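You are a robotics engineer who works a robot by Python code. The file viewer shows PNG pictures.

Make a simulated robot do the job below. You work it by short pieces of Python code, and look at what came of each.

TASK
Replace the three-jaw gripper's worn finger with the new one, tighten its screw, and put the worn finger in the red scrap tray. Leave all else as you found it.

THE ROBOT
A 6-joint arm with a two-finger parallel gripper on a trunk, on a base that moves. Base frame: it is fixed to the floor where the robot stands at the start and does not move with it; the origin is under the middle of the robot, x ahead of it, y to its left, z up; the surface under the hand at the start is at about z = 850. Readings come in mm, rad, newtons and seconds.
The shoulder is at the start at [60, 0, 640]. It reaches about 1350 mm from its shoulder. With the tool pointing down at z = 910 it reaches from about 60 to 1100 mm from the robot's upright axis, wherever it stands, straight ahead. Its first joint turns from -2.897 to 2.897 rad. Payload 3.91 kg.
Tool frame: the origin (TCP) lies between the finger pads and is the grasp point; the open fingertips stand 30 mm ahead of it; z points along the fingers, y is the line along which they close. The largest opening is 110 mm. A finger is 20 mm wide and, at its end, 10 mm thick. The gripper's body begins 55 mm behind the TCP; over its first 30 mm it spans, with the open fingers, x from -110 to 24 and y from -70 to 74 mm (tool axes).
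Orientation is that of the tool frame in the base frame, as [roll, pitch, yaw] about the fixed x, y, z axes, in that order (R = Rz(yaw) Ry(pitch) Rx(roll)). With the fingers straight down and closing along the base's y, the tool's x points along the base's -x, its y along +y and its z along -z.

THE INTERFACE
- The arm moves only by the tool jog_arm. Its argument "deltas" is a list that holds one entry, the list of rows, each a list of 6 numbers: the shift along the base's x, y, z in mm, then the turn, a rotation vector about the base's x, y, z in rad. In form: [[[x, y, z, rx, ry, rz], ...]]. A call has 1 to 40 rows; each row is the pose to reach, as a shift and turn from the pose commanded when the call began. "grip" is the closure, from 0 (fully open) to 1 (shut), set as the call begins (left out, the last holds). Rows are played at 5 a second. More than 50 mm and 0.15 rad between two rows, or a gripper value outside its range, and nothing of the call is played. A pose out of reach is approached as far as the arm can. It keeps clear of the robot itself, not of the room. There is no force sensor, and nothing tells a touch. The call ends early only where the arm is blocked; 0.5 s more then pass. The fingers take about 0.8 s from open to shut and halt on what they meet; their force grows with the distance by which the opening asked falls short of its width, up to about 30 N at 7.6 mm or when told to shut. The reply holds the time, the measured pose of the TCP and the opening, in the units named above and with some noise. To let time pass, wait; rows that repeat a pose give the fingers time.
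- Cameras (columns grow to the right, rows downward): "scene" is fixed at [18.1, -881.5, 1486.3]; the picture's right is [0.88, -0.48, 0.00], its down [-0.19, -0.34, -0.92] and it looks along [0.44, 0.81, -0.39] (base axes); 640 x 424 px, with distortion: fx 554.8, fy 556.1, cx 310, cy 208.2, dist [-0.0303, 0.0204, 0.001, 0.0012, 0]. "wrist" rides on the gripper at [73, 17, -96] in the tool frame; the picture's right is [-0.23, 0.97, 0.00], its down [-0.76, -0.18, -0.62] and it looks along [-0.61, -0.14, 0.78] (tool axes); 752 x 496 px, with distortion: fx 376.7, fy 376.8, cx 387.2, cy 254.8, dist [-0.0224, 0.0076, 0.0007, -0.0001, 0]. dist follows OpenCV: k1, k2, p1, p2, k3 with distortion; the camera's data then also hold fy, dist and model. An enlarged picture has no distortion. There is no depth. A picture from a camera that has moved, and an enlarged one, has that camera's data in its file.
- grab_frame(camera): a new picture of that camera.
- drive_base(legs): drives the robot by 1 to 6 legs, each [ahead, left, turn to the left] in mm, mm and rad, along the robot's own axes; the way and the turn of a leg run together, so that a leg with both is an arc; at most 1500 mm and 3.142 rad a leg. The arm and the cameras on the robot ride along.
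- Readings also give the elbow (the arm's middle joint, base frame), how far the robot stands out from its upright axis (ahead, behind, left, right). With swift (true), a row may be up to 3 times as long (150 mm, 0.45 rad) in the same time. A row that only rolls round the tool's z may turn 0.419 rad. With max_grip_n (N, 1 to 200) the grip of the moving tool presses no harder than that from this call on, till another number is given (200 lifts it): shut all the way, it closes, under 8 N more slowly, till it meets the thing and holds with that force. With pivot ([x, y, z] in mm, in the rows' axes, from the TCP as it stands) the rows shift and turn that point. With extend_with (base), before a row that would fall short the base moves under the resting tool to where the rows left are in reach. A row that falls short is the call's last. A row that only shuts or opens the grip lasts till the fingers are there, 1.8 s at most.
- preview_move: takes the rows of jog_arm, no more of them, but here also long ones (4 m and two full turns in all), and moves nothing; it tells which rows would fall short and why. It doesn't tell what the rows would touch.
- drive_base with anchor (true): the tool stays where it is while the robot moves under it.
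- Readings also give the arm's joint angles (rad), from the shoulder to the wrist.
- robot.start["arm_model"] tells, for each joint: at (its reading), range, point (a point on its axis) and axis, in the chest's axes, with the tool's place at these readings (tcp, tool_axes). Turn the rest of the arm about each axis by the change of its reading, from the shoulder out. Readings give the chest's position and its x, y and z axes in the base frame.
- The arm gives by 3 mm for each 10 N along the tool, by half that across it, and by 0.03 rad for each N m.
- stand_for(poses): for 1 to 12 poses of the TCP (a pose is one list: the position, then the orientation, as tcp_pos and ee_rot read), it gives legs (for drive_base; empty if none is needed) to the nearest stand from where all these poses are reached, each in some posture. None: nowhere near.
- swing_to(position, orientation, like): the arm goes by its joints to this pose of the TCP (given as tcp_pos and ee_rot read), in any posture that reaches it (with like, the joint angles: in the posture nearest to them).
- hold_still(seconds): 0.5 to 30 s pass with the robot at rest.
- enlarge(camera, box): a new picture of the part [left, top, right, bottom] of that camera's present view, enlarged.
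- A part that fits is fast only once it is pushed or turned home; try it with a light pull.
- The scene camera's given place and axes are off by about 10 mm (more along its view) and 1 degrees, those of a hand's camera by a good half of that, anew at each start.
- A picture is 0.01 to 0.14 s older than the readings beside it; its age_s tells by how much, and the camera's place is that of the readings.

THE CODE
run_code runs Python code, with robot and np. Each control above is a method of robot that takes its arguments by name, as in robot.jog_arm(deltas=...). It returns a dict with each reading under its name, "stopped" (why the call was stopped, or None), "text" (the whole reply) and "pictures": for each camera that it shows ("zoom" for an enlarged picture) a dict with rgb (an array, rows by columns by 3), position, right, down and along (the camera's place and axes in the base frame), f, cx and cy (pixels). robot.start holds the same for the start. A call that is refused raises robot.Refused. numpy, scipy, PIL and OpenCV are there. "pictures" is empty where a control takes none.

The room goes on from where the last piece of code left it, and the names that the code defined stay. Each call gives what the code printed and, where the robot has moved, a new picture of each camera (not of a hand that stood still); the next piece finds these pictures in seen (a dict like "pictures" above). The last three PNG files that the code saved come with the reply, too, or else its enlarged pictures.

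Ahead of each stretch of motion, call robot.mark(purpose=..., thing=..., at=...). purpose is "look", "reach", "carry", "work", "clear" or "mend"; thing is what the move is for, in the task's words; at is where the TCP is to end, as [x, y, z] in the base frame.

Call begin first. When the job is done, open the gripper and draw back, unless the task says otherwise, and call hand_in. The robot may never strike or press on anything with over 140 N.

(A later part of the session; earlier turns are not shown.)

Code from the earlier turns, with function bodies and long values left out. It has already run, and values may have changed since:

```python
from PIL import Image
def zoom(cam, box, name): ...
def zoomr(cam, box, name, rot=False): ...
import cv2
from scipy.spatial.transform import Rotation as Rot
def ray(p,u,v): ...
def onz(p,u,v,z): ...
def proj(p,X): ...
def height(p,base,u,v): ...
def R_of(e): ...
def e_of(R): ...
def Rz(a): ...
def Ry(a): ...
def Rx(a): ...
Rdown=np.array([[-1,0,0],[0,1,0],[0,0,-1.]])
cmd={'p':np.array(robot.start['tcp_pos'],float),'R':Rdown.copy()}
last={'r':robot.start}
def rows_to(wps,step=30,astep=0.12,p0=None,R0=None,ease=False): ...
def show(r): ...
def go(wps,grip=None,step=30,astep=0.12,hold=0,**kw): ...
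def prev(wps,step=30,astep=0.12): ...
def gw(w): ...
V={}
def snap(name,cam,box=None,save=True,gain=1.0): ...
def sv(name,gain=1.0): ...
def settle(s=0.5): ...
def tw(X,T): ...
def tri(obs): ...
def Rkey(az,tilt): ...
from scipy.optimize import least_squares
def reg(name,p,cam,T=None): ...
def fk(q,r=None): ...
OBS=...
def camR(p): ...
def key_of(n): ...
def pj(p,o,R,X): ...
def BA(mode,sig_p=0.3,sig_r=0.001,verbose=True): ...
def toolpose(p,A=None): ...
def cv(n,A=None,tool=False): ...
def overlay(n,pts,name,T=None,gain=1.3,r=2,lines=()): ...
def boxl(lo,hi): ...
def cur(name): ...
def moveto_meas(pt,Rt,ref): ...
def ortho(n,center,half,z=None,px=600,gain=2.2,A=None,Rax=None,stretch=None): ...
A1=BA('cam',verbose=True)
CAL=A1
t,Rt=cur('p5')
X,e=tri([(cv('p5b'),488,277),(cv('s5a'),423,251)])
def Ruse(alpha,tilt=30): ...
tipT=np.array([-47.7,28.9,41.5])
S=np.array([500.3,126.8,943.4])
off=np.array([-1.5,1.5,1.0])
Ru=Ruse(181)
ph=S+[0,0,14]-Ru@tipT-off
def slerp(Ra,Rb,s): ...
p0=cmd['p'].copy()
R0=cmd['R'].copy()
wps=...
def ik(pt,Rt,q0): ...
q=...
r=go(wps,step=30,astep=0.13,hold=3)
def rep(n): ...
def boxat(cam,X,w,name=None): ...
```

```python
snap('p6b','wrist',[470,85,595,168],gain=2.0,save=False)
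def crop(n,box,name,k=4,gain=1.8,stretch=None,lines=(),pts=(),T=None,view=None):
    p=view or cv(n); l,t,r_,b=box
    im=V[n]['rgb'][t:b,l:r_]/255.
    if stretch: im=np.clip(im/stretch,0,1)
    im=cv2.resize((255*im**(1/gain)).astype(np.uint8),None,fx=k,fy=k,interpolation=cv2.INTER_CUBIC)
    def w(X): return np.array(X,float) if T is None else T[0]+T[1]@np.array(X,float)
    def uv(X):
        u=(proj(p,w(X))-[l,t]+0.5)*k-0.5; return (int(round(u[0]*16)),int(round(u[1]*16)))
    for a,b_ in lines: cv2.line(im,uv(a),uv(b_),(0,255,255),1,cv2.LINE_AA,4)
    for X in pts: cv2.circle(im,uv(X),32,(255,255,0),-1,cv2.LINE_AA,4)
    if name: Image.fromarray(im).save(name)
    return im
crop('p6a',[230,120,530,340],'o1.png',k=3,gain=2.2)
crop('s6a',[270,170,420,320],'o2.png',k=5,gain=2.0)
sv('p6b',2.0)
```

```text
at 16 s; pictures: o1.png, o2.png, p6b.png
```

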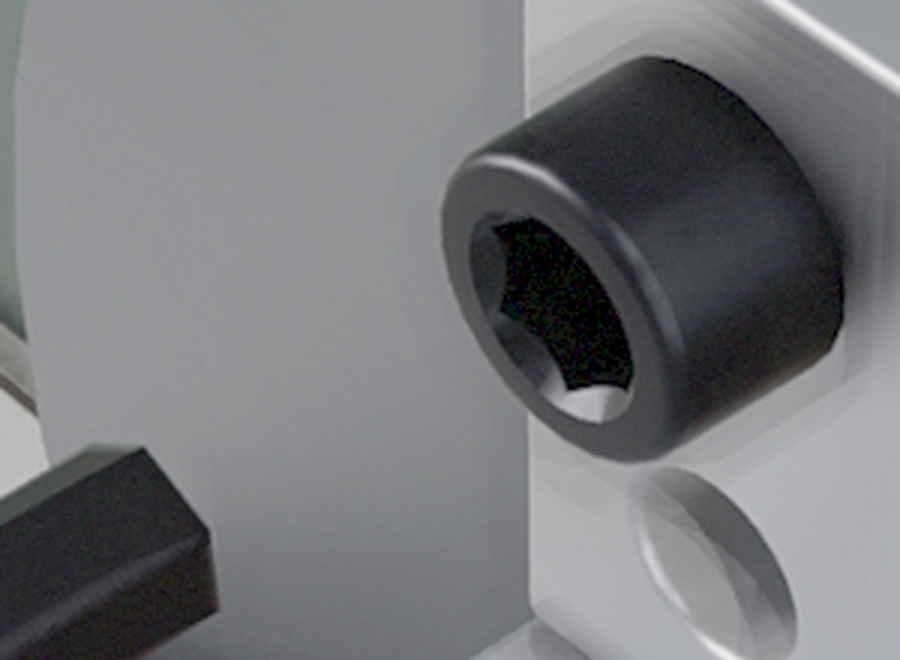

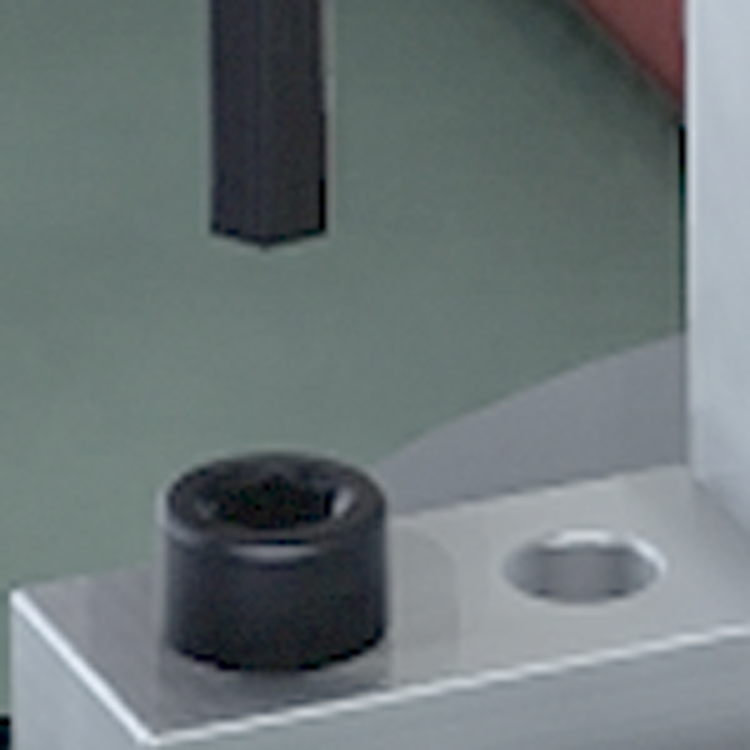

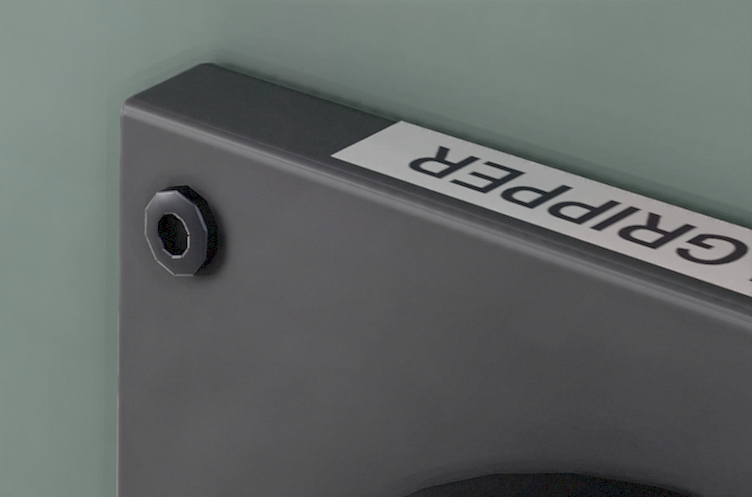

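```python
def c2v(box,k,u,v): return (box[0]+(u+0.5)/k-0.5, box[1]+(v+0.5)/k-0.5)
bw=[230,120];bs=[270,170]
Sx=CAL['X']['SCR']
u=proj(cv('p1a'),np.array([500.6,126.93,943.9])+[0.075,-0.2,0]) 
OBS['SCR']=[('p1a',324.5,288.5),('p6a',*c2v(bw,3,551.5,315.5)),('s6a',*c2v(bs,5,275,500))]
OBS['PIN']=[('p1a',446,398),('p6a',*c2v(bw,3,716,570)),('s6a',*c2v(bs,5,585,567))]
OBS['WF1']=[('p1a',329,123),('p6a',543,155),('s6a',*c2v(bs,5,16,596))]
OBS['WF2']=[('p1a',199,245),('p6a',407,66),('s6a',*c2v(bs,5,150,738))]
OBS['PS3']+=[('p6b',175,234)]
OBS['KS6']=[('p6a',*c2v(bw,3,155,526.5)),('s6a',*c2v(bs,5,268,223))]
A1=BA('cam',sig_p=0.4); CAL=A1
t,Rt=cur('p6')
S6,e=tri([(cv(a),u,v) for a,u,v in OBS['SCR'][1:]]);K6,e2=tri([(cv(a),u,v) for a,u,v in OBS['KS6']])
print(S6,e,K6,e2,K6-S6,'tipT',Rt.T@(K6-t))
def hexl(c,ax,vx,r,l):
    ax=np.array(ax,float);vx=np.array(vx,float);vy=np.cross(ax,vx)
    P=[c+r*(np.cos(a)*vx+np.sin(a)*vy) for a in np.radians(np.arange(0,360,60))]
    return [(P[i],P[(i+1)%6]) for i in range(6)]+([(p,p+l*ax) for p in P] if l else [])
def circ(c,r,n=32,ex=(1,0,0),ey=(0,1,0)):
    P=[np.array(c)+r*(np.cos(a)*np.array(ex)+np.sin(a)*np.array(ey)) for a in np.linspace(0,2*np.pi,n+1)]
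    return list(zip(P[:-1],P[1:]))
def dirv(a): return np.array([np.cos(np.radians(a)),np.sin(np.radians(a)),0])
L=hexl(K6,[0,0,1],dirv(1),2.89,26)+hexl(K6+[0,0,33.3]+8*dirv(181),dirv(181),[0,0,1],2.89,85)+circ(S6,5)+circ(S6-[0,0,6],5)+hexl(S6,[0,0,1],dirv(1),3.06,0)
crop('p6a',[100,120,530,440],'o1.png',k=2,gain=2.2,lines=L)
crop('s6a',[0,40,420,320],'o2.png',k=2,gain=2.0,lines=L)
```

```text
cam cost 28.89398317050771 dc [ 0.37  1.73 -2.32] +- [0.69 0.52 0.88] dr [-12.41  -1.47  -3.24] sc [-9.36 -8.12 -8.15] sr [-1.35 -5.12 -5.53] fg [-0.22  1.06 -0.33]
(np.float64(378.4), np.float64(237.1), np.float64(1036.8)) [-0.07  0.08 -0.03] [ 0.08  0.03 -0.06]
(np.float64(453.8), np.float64(474.5), np.float64(1017.3)) [-0.29  0.17 -0.36] [-0.08  0.41 -0.47]
(np.float64(471.0), np.float64(441.5), np.float64(994.9)) [-0.21  0.29 -0.22] [0.1  0.03 0.5 ]
(np.float64(474.3), np.float64(371.2), np.float64(1096.9)) [ 0.54  0.35 -0.04] [ 0.33 -0.43 -0.11]
(np.float64(480.9), np.float64(187.7), np.float64(1140.4)) [ 0.07 -0.1  -0.01] [-0.08 -0.06  0.09]
(np.float64(481.8), np.float64(440.5), np.float64(979.0)) [-0.02 -0.77  0.67] [-0.21 -0.09 -0.04]
Y1 [505.38 315.44 863.68]
Y2 [556.93 311.55 864.29]
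Y3 [505.93 323.01 864.09]
Y4 [557.34 318.97 863.93]
Y5 [511.26 386.2  863.86]
Y6 [562.82 382.07 864.04]
Y7 [562.09 374.35 863.82]
H1 [482.99 270.41 859.92]
H2 [496.7  267.37 859.85]
NF1 [503.57 257.92 859.97]
NF2 [507.07 273.14 859.77]
PS1 [493.66 200.33 865.24]
PS2 [628.73 190.46 867.45]
PS3 [482.56  55.29 864.16]
SCR [500.36 127.06 944.82]
PIN [514.56 125.97 938.79]
WF1 [492.27 135.52 938.56]
WF2 [491.08 120.06 938.66]
KT [523.16 408.4  867.27]
TL [628.03 403.87 877.34]
TL2 [628.99 403.13 859.87]
Y8 [509.95 379.66 865.41]
Y9 [511.05 386.26 850.54]
Y10 [561.94 382.63 851.54]
TL3 [625.24 320.68 875.23]
TL4 [629.41 316.91 854.69]
BD [865.   177.94 856.57]
K5 [519.43 361.27 870.18]
KS6 [500.09 126.41 958.09]
('Y2', 'p5b', array([2.62, 0.43]))
[500.46 126.97 944.84] [np.float64(0.0537566651290876), np.float64(0.053756665129103154)] [500.08 126.37 958.12] [np.float64(0.08229058898856378), np.float64(0.0822905889889986)] [-0.38 -0.6  13.28] tipT [-47.1   28.54  41.01]
at 16 s; pictures: o1.png, o2.png
```

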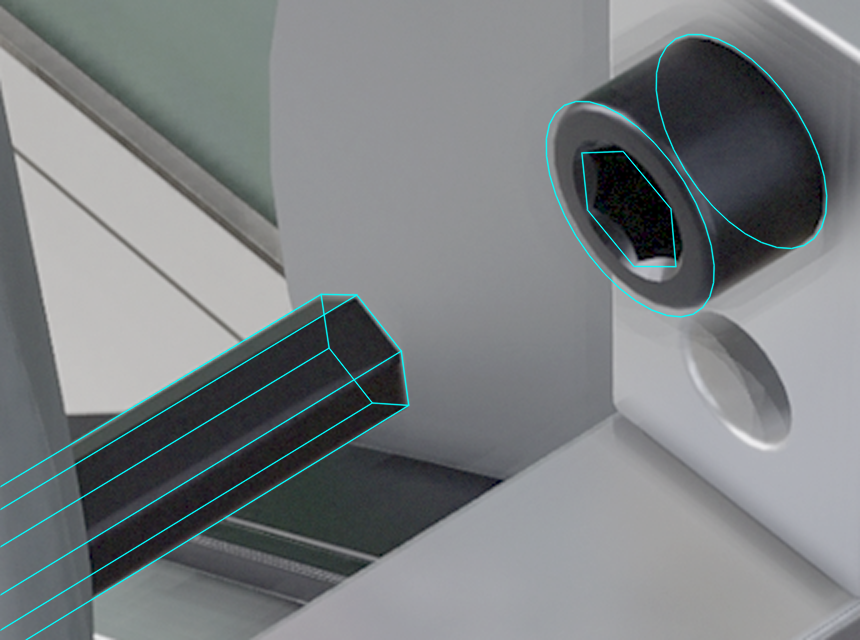

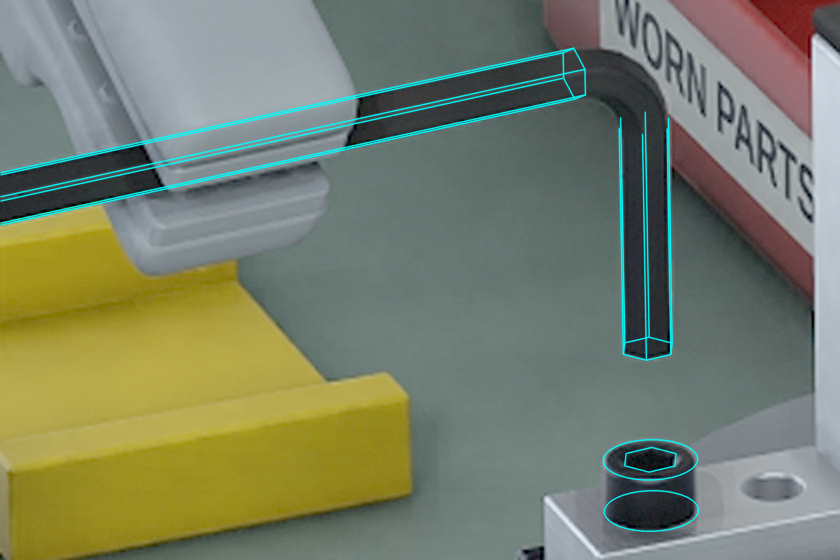

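```python
tipT=Rt.T@(K6-t); S=S6.copy()
pp=cmd['p']+[0.38,0.6,-11.6]
robot.mark(purpose="work",thing="hex key into the screw's socket",at=[float(x) for x in pp-[0,0,5]])
r=go([(pp,cmd['R'],4)],hold=3)
def keyview(tag,alpha=None,model=True):
    snap(tag,'wrist',save=False); rep(tag)
    t,Rt=cur(tag); K=t+Rt@tipT; print('tip by pose',K,'-S',K-S)
    snap(tag+'a','wrist',boxat('wrist',S+[0,0,3],125),save=False)
    snap(tag+'s','scene',boxat('scene',S+[0,0,16],70),save=False)
    Rk_=Rt@Ruse(90).T   # key frame: y = long arm, z = up
    ax=Rk_[:,2]; lx=Rk_[:,1]
    L=hexl(K,ax,lx,2.89,26)+hexl(K+33.3*ax+8*lx,lx,ax,2.89,85)+circ(S,5)+circ(S-[0,0,6],5)
    u=proj(cv(tag+'a'),S+[0,0,2]).astype(int); bw=[max(u[0]-150,0),max(u[1]-110,0),u[0]+150,u[1]+110]
    u=proj(cv(tag+'s'),S+[0,0,14]).astype(int); bs=[max(u[0]-200,0),max(u[1]-100,0),u[0]+100,u[1]+100]
    crop(tag+'a',bw,'o1.png',k=3,gain=2.2,lines=L if model else ())
    crop(tag+'s',bs,'o2.png',k=3,gain=2.0,lines=L if model else ())
    return bw,bs
bw,bs=keyview('p7')
crop('p7a',bw,'o3.png',k=3,gain=2.2);
```

```text
t 17.5 tcp [452.6 148.6 992.1] err [-1.51  2.05  1.52] rot err(mrad) [ 2.59  1.04 -0.86] w 4.3 q [-0.696, -0.12, 0.0, 2.028, -0.803, 1.925, 0.67] stopped None
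p7 pose [454.22 147.82 992.61] -cmd [0.11 1.26 2.03] rot [1.43 1.12 3.04]
tip by pose [501.7  127.6  947.31] -S [1.24 0.63 2.46]
at 18 s; pictures: scene, wrist, o1.png, o2.png, o3.png
```

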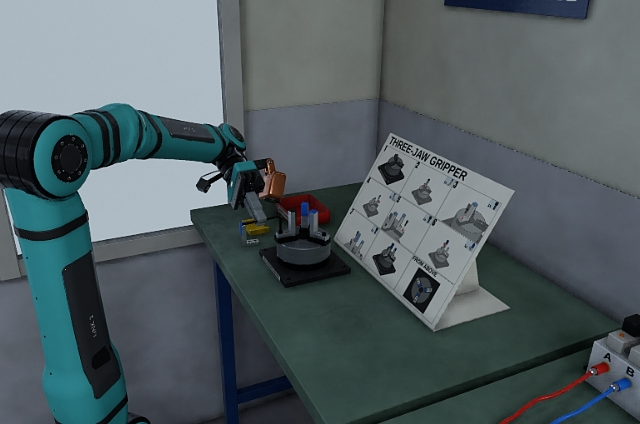

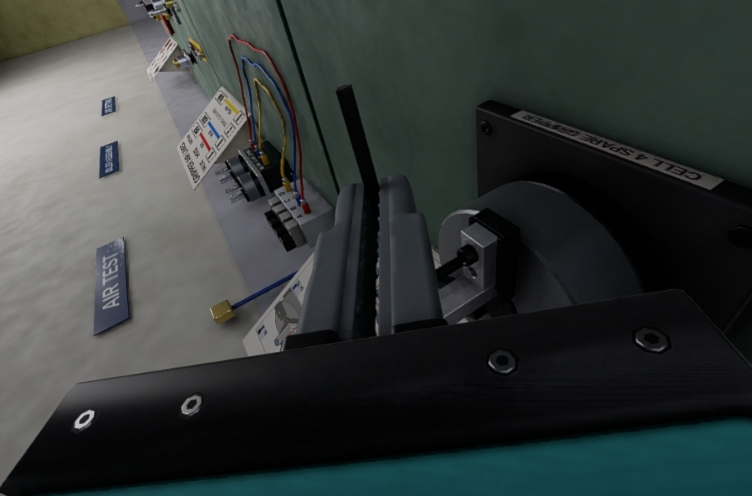

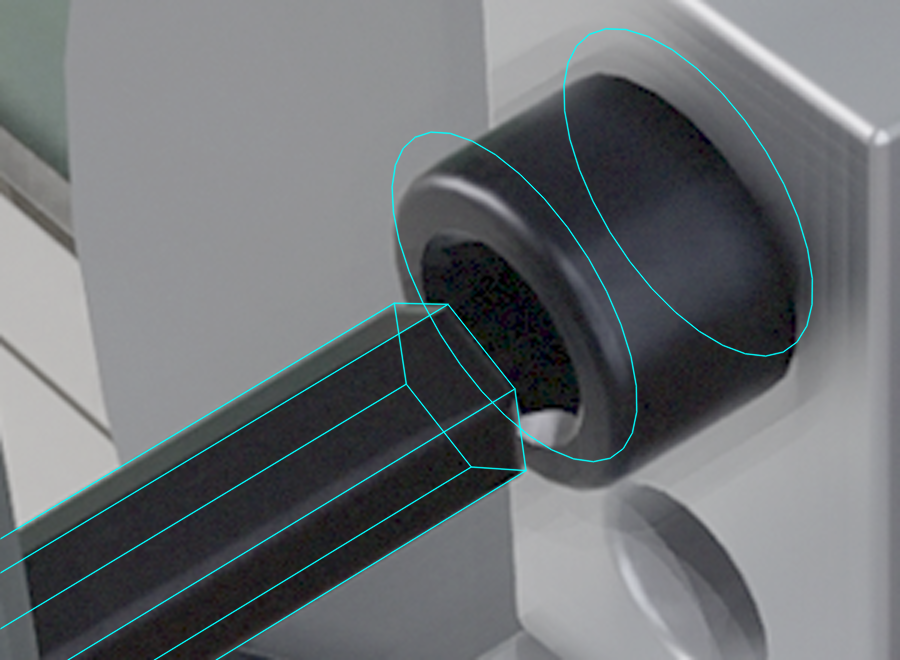

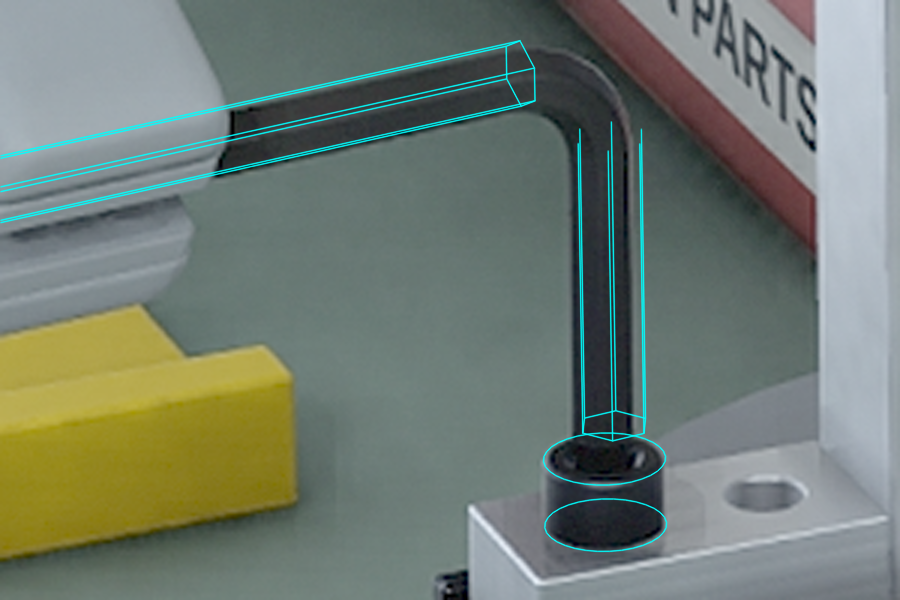

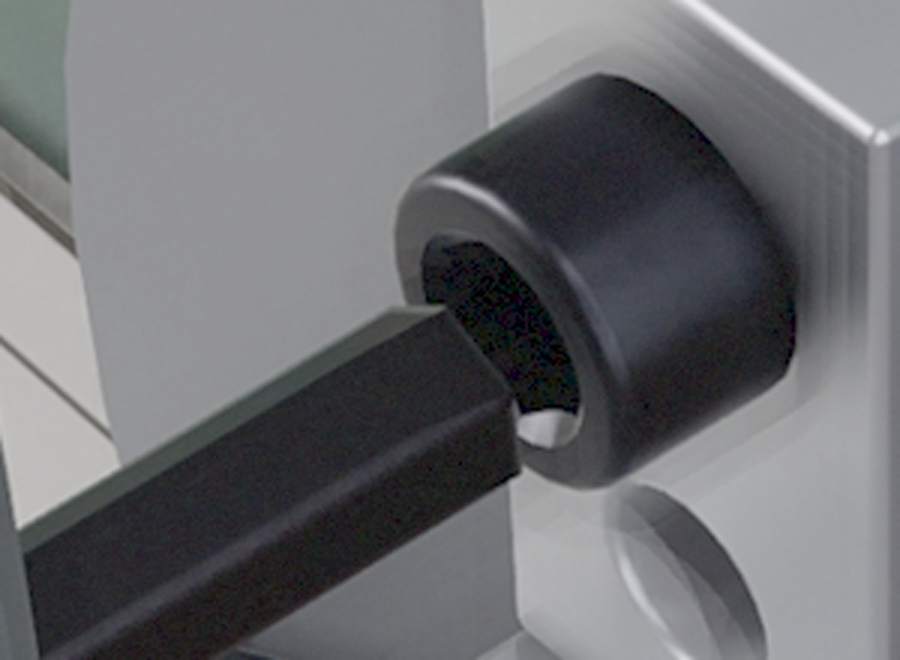

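```python
crop('p7s',bs,'o2.png',k=3,gain=2.0)
Sp=c2v(bw,3,501,343);Kp=c2v(bw,3,455,390)
pw=cv('p7a');ps=cv('p7s')
t,Rt=cur('p7')
def f(x):
    d=x[:3];K=x[3:]
    e=list(proj(pw,S-d)-Sp)+list(proj(pw,K-d)-Kp)
    e+=[(proj(ps,K+[0,0,10])[0]-c2v(bs,3,602.5,0)[0])*2]
    e+=list((K-d-(t+Rt@tipT))*0.5)+list(d*0.3)
    e+=[(K[2]-(K6[2]-11.6))*3]
    return e
s=least_squares(f,np.r_[0,0,0,S+[0,0,2]]); print(s.x[:3],s.x[3:]-S,s.fun)
```

```text
[-0.97 -0.33 -0.77] [0.26 0.35 1.87] [-0.11  0.09  0.12 -0.1   0.11 -0.    0.03  0.09 -0.29 -0.1  -0.23  0.57]
at 18 s; pictures: o2.png
```

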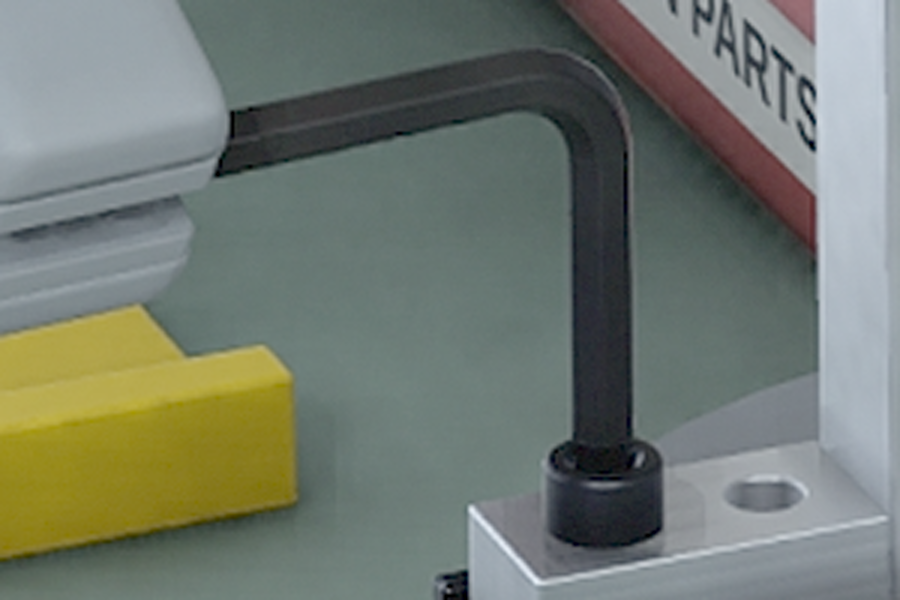

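```python
pc=cmd['p']+[-0.25,-0.33,0]
cTop=pc-[0,0,1.87]      # commanded position with the key's end level with the head's top
r=go([(pc-[0,0,0.8],cmd['R'],1),(cTop-[0,0,3.6],cmd['R'],1.2)],hold=3)
bw,bs=keyview('p8',model=False)
```

```text
t 19.2 tcp [452.8 147.  988.8] err [-1.06  0.78  3.69] rot err(mrad) [-0.34 -3.01  0.14] w 4.4 q [-0.696, -0.12, 0.0, 2.039, -0.801, 1.916, 0.682] stopped None
p8 pose [452.34 146.44 987.64] -cmd [-1.52  0.22  2.53] rot [ 1.03 -2.87 -0.47]
tip by pose [499.92 126.04 942.54] -S [-0.54 -0.93 -2.31]
at 19 s; pictures: scene, wrist, o1.png, o2.png
```

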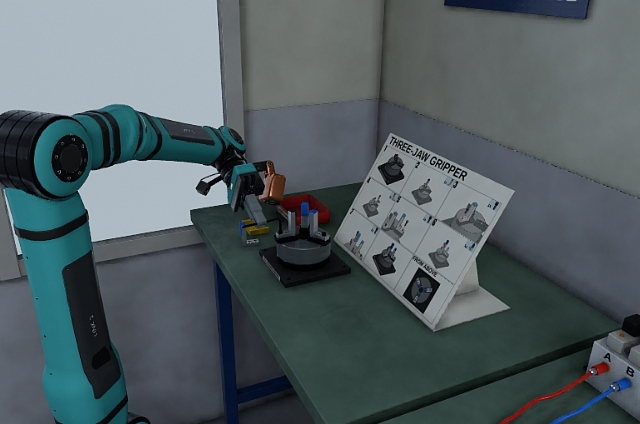

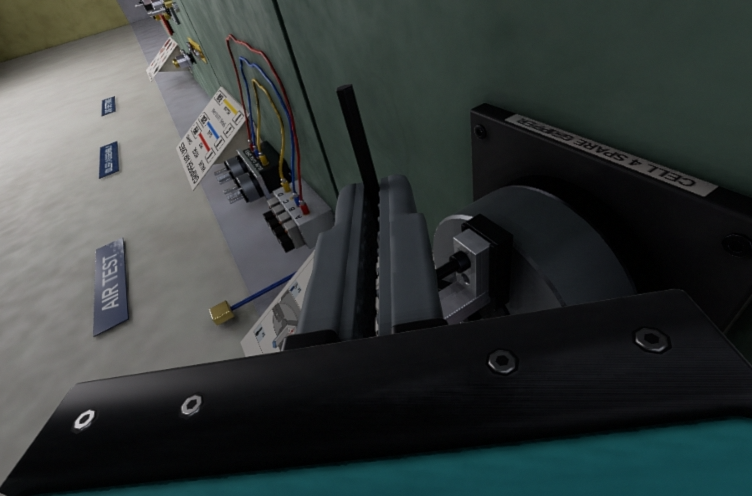

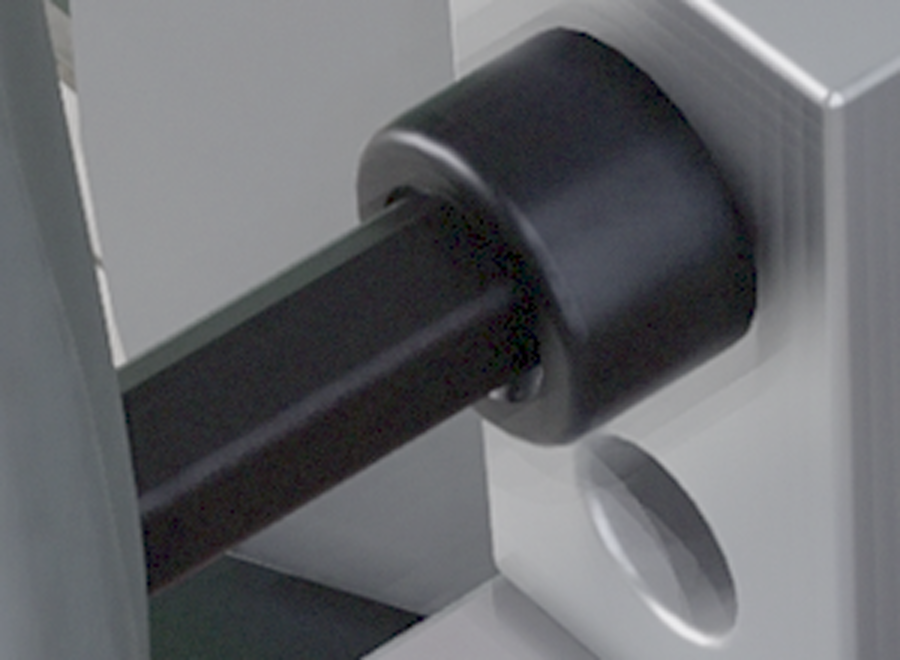

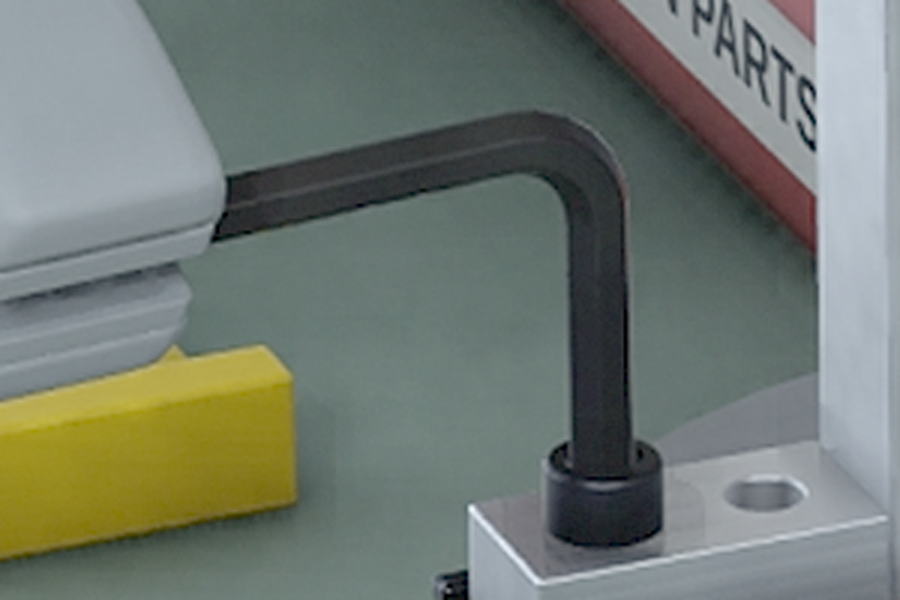

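```python
def arc(deg,C,step=3,dz=0,p=None,R=None):
    p=cmd['p'].copy() if p is None else p; R=cmd['R'].copy() if R is None else R
    n=int(np.ceil(abs(deg)/step)); w=[]
    for i in range(1,n+1):
        Q=Rz(deg*i/n); w.append((C+Q@(p-C)+[0,0,dz*i/n],Q@R,50))
    return w
p1_=cTop-[0,0,4.2]
Cc=p1_+cur('p8')[1]@tipT; print(Cc)
robot.mark(purpose="work",thing="loosen the worn finger's screw with the hex key",at=[float(x) for x in arc(15,Cc,p=p1_)[-1][0]])
r=go([(p1_,cmd['R'])]+arc(15,Cc,step=2.5,p=p1_),astep=0.14,hold=2)
bw,bs=keyview('p9',model=False)
```

```text
[501.44 125.83 939.4 ]
t 21.3 tcp [449.8 134.1 987.7] err [-0.4   0.89  3.19] rot err(mrad) [ 2.24 -5.6   2.34] w 4.4 q [-0.731, -0.208, 0.0, 2.119, -0.918, 1.759, 0.532] stopped None
p9 pose [449.63 134.47 986.4 ] -cmd [-0.58  1.25  1.9 ] rot [ 3.58 -3.42  1.04]
tip by pose [500.92 127.24 941.33] -S [ 0.46  0.27 -3.51]
at 21 s; pictures: scene, wrist, o1.png, o2.png
```

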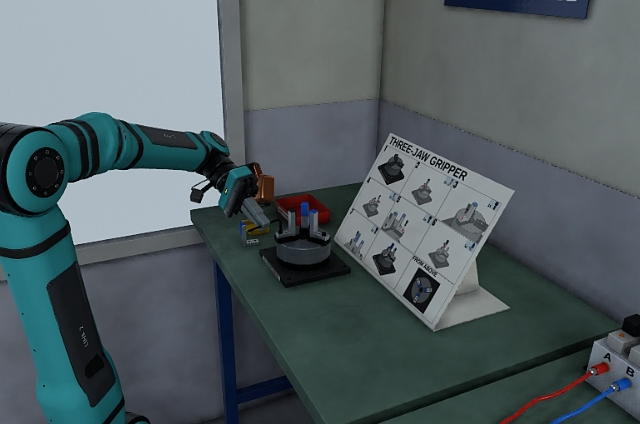

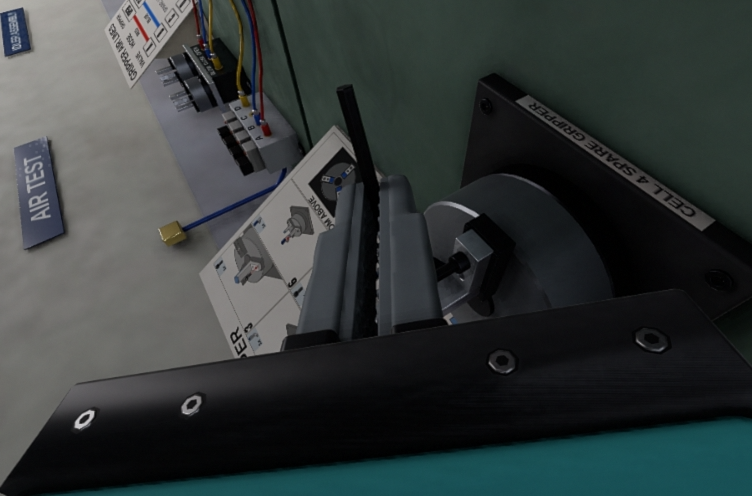

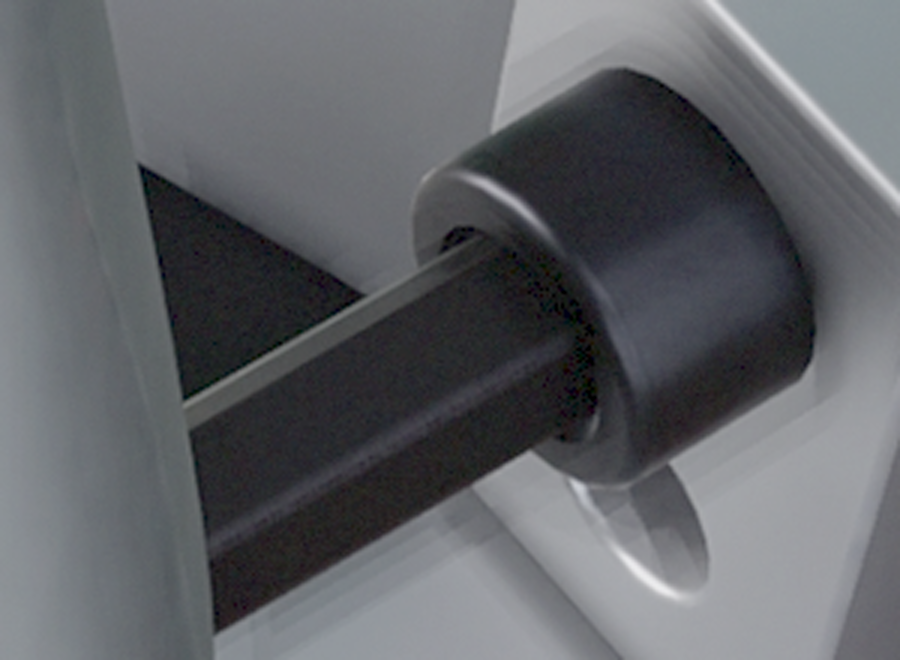

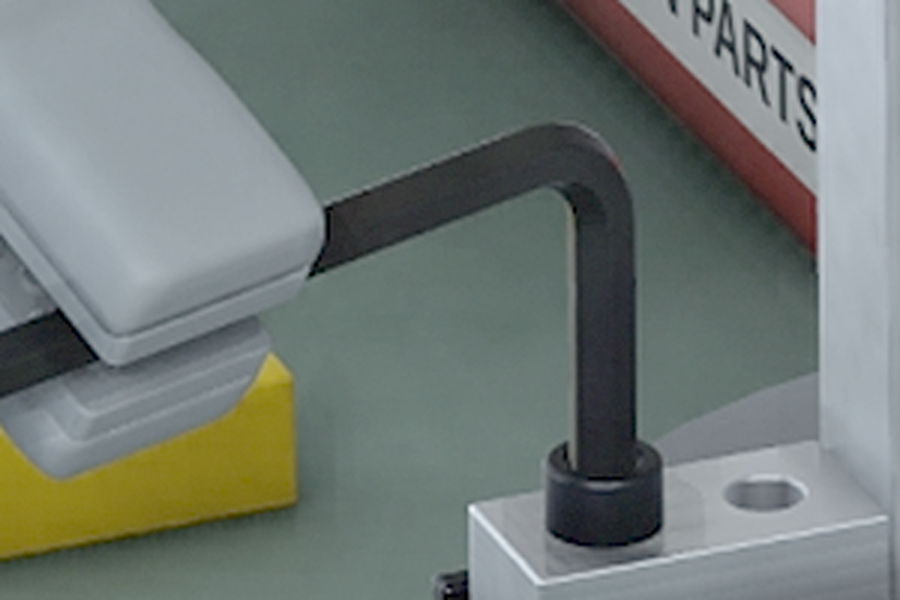

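```python
snap('p9k','wrist',[310,70,435,153],save=False)
w=arc(20,Cc,step=3.4)
robot.mark(purpose="work",thing="loosen the worn finger's screw with the hex key",at=[float(x) for x in w[-1][0]])
r=go(w,astep=0.14,hold=2)
bw,bs=keyview('p10',model=False)
snap('p10k','wrist',[310,70,435,153],save=False)
Image.fromarray((255*(np.hstack([V[n]['rgb'][40:300,120:340] for n in('p5c','p9k','p10k')])/255.)**0.5).astype(np.uint8)).save('o3.png')
```

```text
t 23.0 tcp [449.8 115.7 986.3] err [-0.97  0.46  1.79] rot err(mrad) [-0.83 -8.03  1.26] w 4.4 q [-0.74, -0.333, 0.0, 2.22, -1.045, 1.506, 0.333] stopped None
p10 pose [449.06 116.08 987.2 ] -cmd [-1.71  0.84  2.69] rot [-0.72 -5.82  2.75]
tip by pose [499.88 126.68 942.27] -S [-0.58 -0.29 -2.57]
at 23 s; pictures: scene, wrist, o1.png, o2.png, o3.png
```

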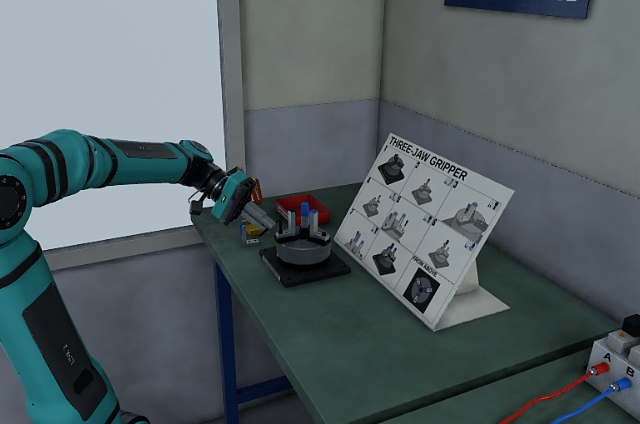

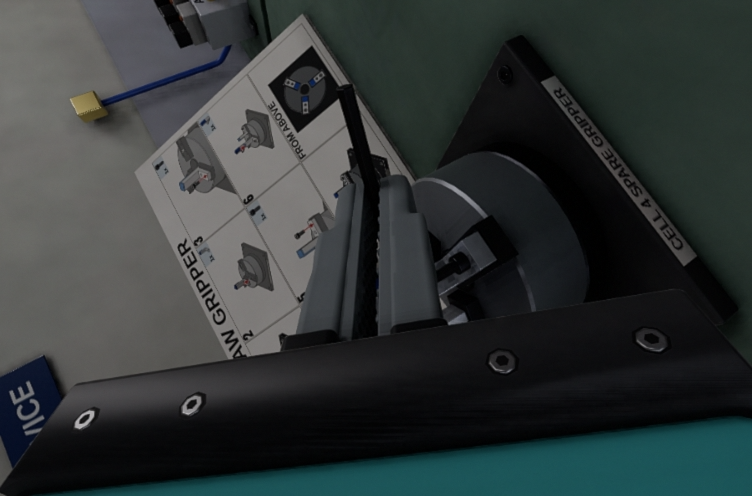

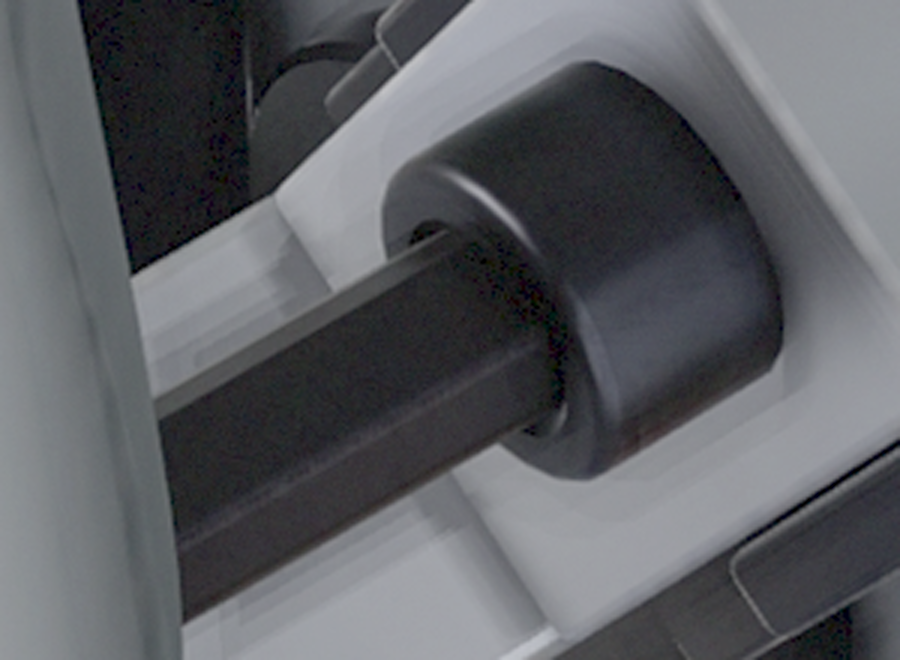

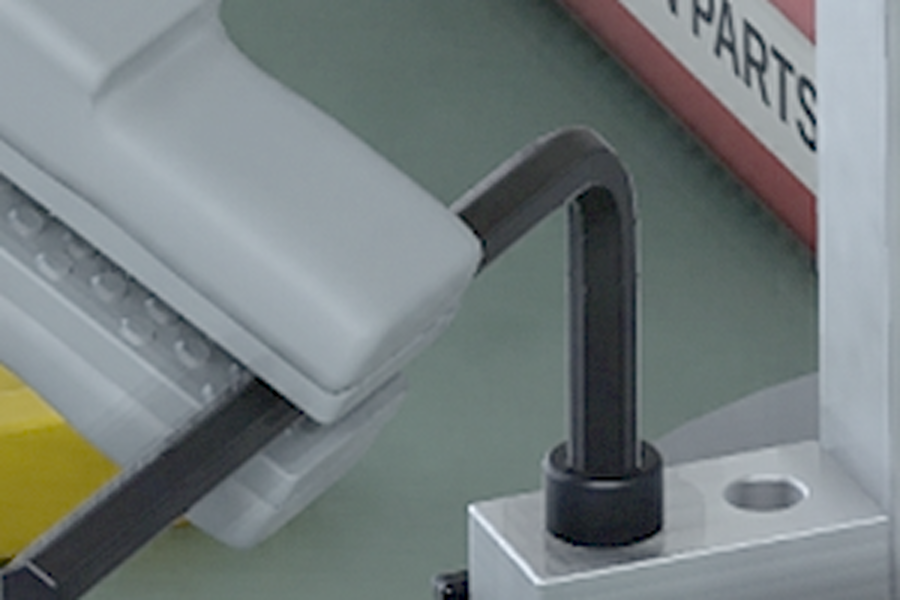

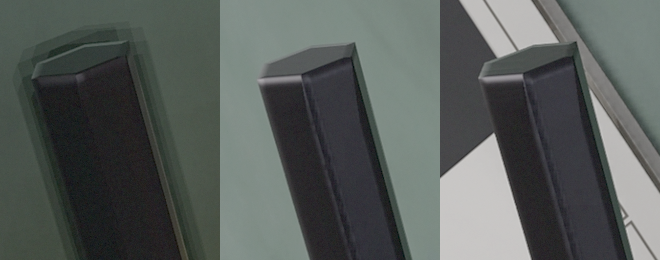

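```python
w=arc(45,Cc,step=5,dz=0.12)
robot.mark(purpose="work",thing="loosen the worn finger's screw with the hex key",at=[float(x) for x in w[-1][0]])
r=go(w,astep=0.14,hold=2)
bw,bs=keyview('p11',model=False)
```

```text
t 25.4 tcp [472.3  83.2 987.2] err [-0.79  0.69  2.57] rot err(mrad) [4.67 3.92 0.89] w 4.4 q [-0.436, -0.574, 0.0, 2.361, -0.96, 0.63, -0.386] stopped None
p11 pose [471.81  84.11 987.07] -cmd [-1.28  1.6   2.44] rot [4.73 5.19 1.79]
tip by pose [499.85 127.57 941.9 ] -S [-0.61  0.59 -2.94]
at 25 s; pictures: scene, wrist, o1.png, o2.png
```

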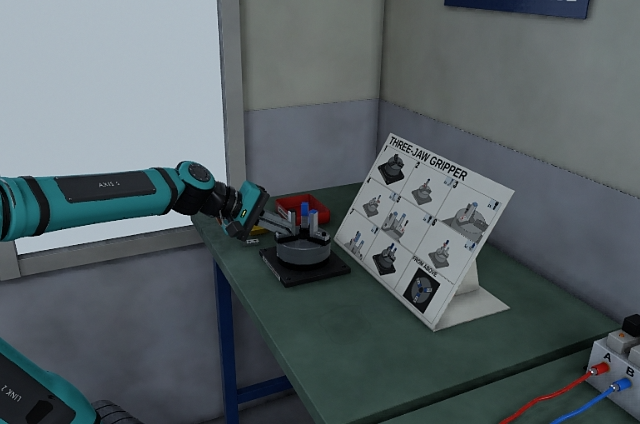

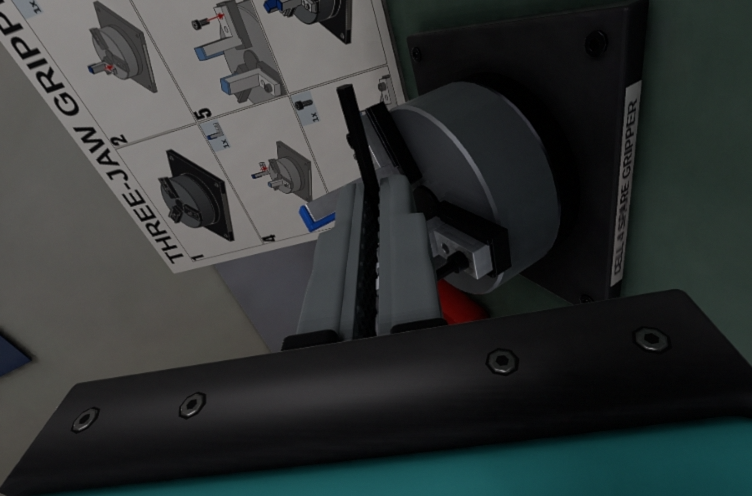

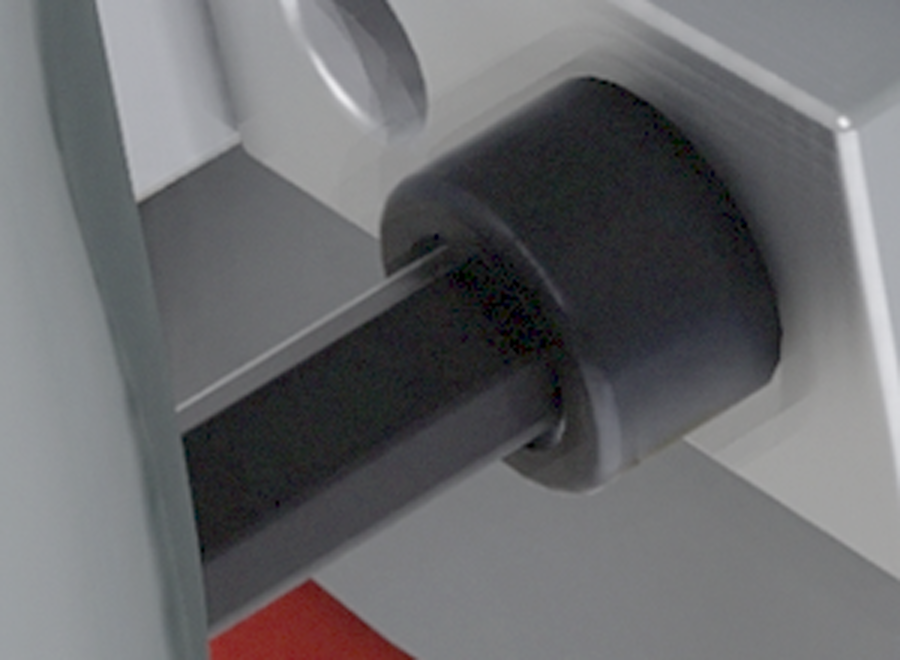

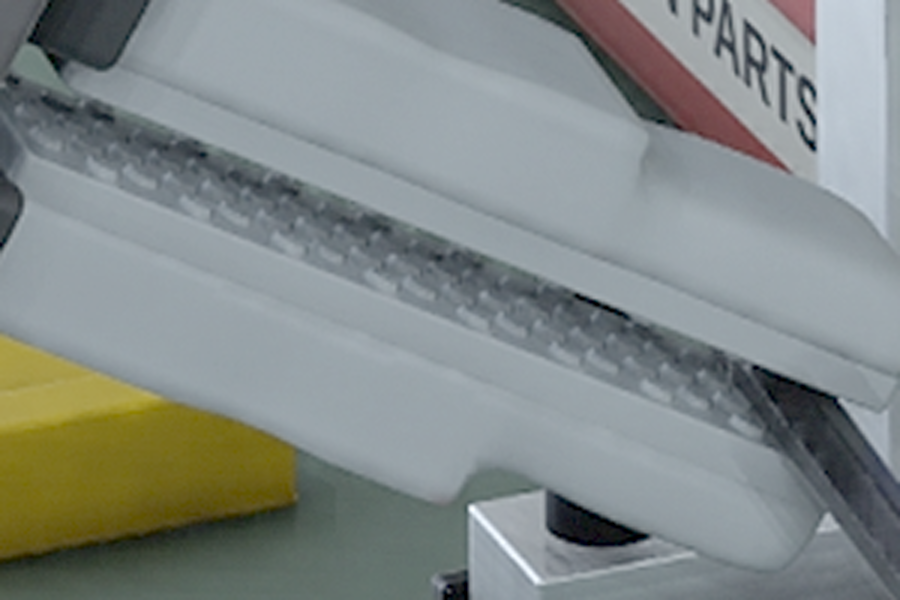

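```python
pIn80=(cmd['p'].copy(),cmd['R'].copy())
w=arc(-2,Cc,step=5)
robot.mark(purpose="clear",thing="hex key out of the socket",at=[float(x) for x in w[-1][0]+[0,0,16]])
r=go(w+[(w[-1][0]+[0,0,6],w[-1][1],2),(w[-1][0]+[0,0,16],w[-1][1],5)],hold=2)
bw,bs=keyview('p12',model=False)
im=ortho('p12a',S+[0,0,0.2],9,stretch=0.35,gain=1.6); Image.fromarray(im).save('o3.png')
```

```text
t 27.9 tcp [ 470.4   83.9 1002.5] err [-1.2   0.37  1.87] rot err(mrad) [ 0.15 -4.51  1.78] w 4.3 q [-0.466, -0.572, 0.0, 2.335, -0.979, 0.693, -0.353] stopped None
p12 pose [ 470.67   84.27 1002.1 ] -cmd [-0.93  0.74  1.47] rot [-1.39 -3.41  1.33]
tip by pose [500.61 126.42 956.92] -S [ 0.15 -0.55 12.08]
at 28 s; pictures: scene, wrist, o1.png, o2.png, o3.png
```

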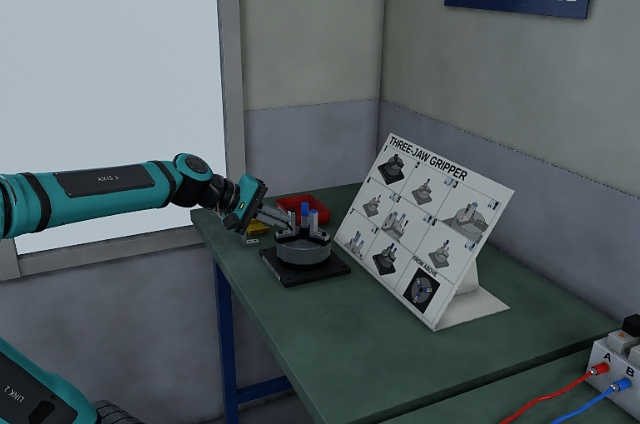

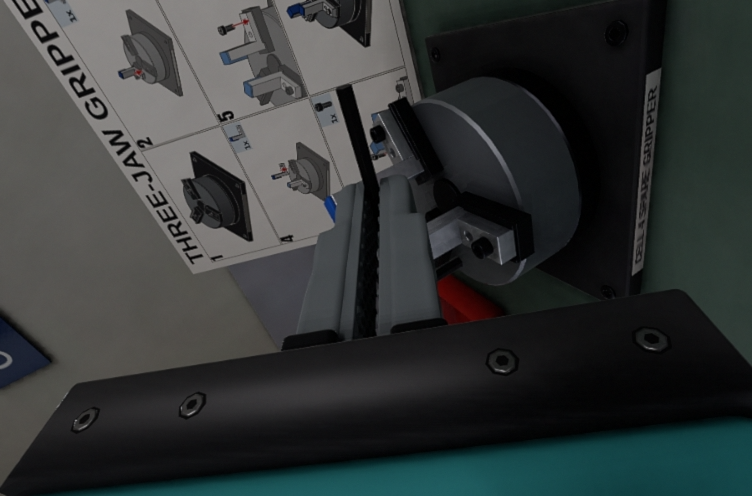

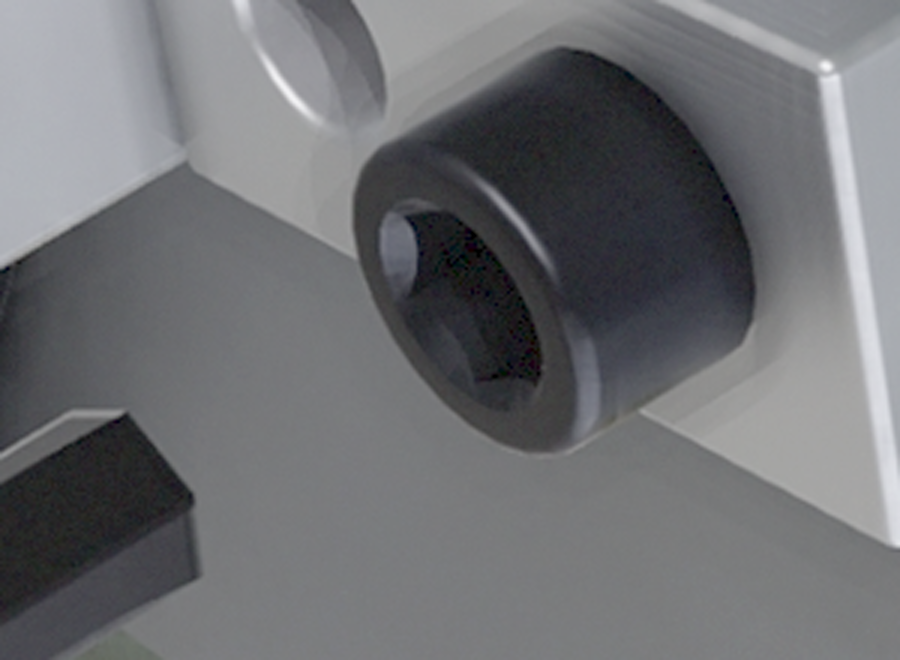

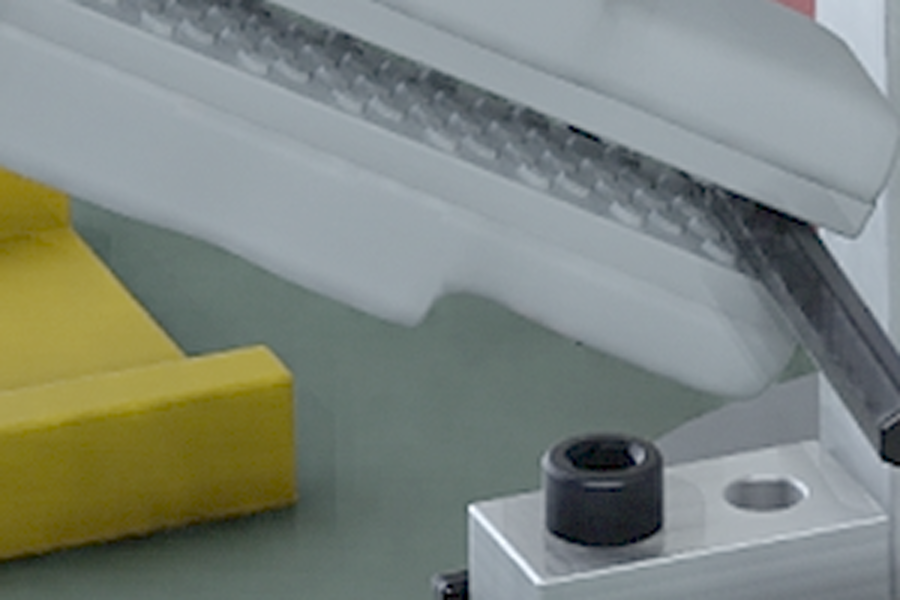

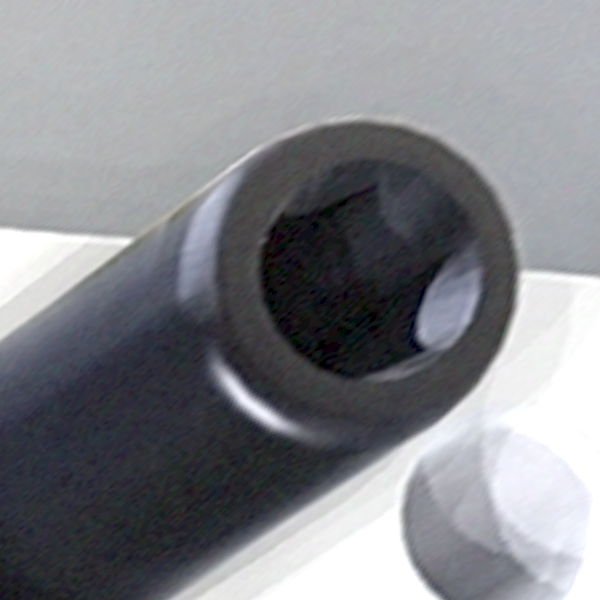

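```python
def headprofile(n,Sx=None):
    p=cv(n); Sx=S if Sx is None else Sx
    o,d=ray(p,*proj(p,Sx)); h=-np.r_[d[:2],0]; h/=np.linalg.norm(h); sd=np.cross([0,0,1],h)
    zs=np.arange(-9,16,0.05); g=V[n]['rgb'].astype(np.float32).mean(2); out=[]
    for a in np.radians(np.arange(-20,21,5)):
        P=[proj(p,Sx+5*(np.cos(a)*h+np.sin(a)*sd)+[0,0,z]) for z in zs]; P=np.array(P,np.float32)
        out.append(cv2.remap(g,P[None,:,0],P[None,:,1],cv2.INTER_CUBIC)[0])
    return zs,np.mean(out,0)
def edge(zs,pr,lo,hi):
    m=(zs>lo)&(zs<hi); gz=-np.gradient(pr)[m]; k=gz.argmax(); w=np.clip(gz-0.4*gz[k],0,None); return (zs[m]*w).sum()/w.sum()
for n in ('s6a','p7s','p9s','p10s','p12s'):
    zs,pr=headprofile(n); m=(zs>-1.5)&(zs<1); w=np.clip(pr[m]-0.5*(pr[m].max()+pr[m].min()),0,None)
    print(n,'bottom',round(edge(zs,pr,-7.5,-4),3),'highlight',round((zs[m]*w).sum()/w.sum(),3))
snap('p12b','wrist',[150,0,320,120],gain=1.3)
snap('p12c','wrist',[170,110,340,225],gain=1.3)
```

```text
s6a bottom -7.415 highlight -0.122
p7s bottom -7.404 highlight -0.023
p9s bottom -7.376 highlight -0.066
p10s bottom -7.382 highlight 0.001
p12s bottom -7.256 highlight 0.041
at 28 s; pictures: p12b.png, p12c.png
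```

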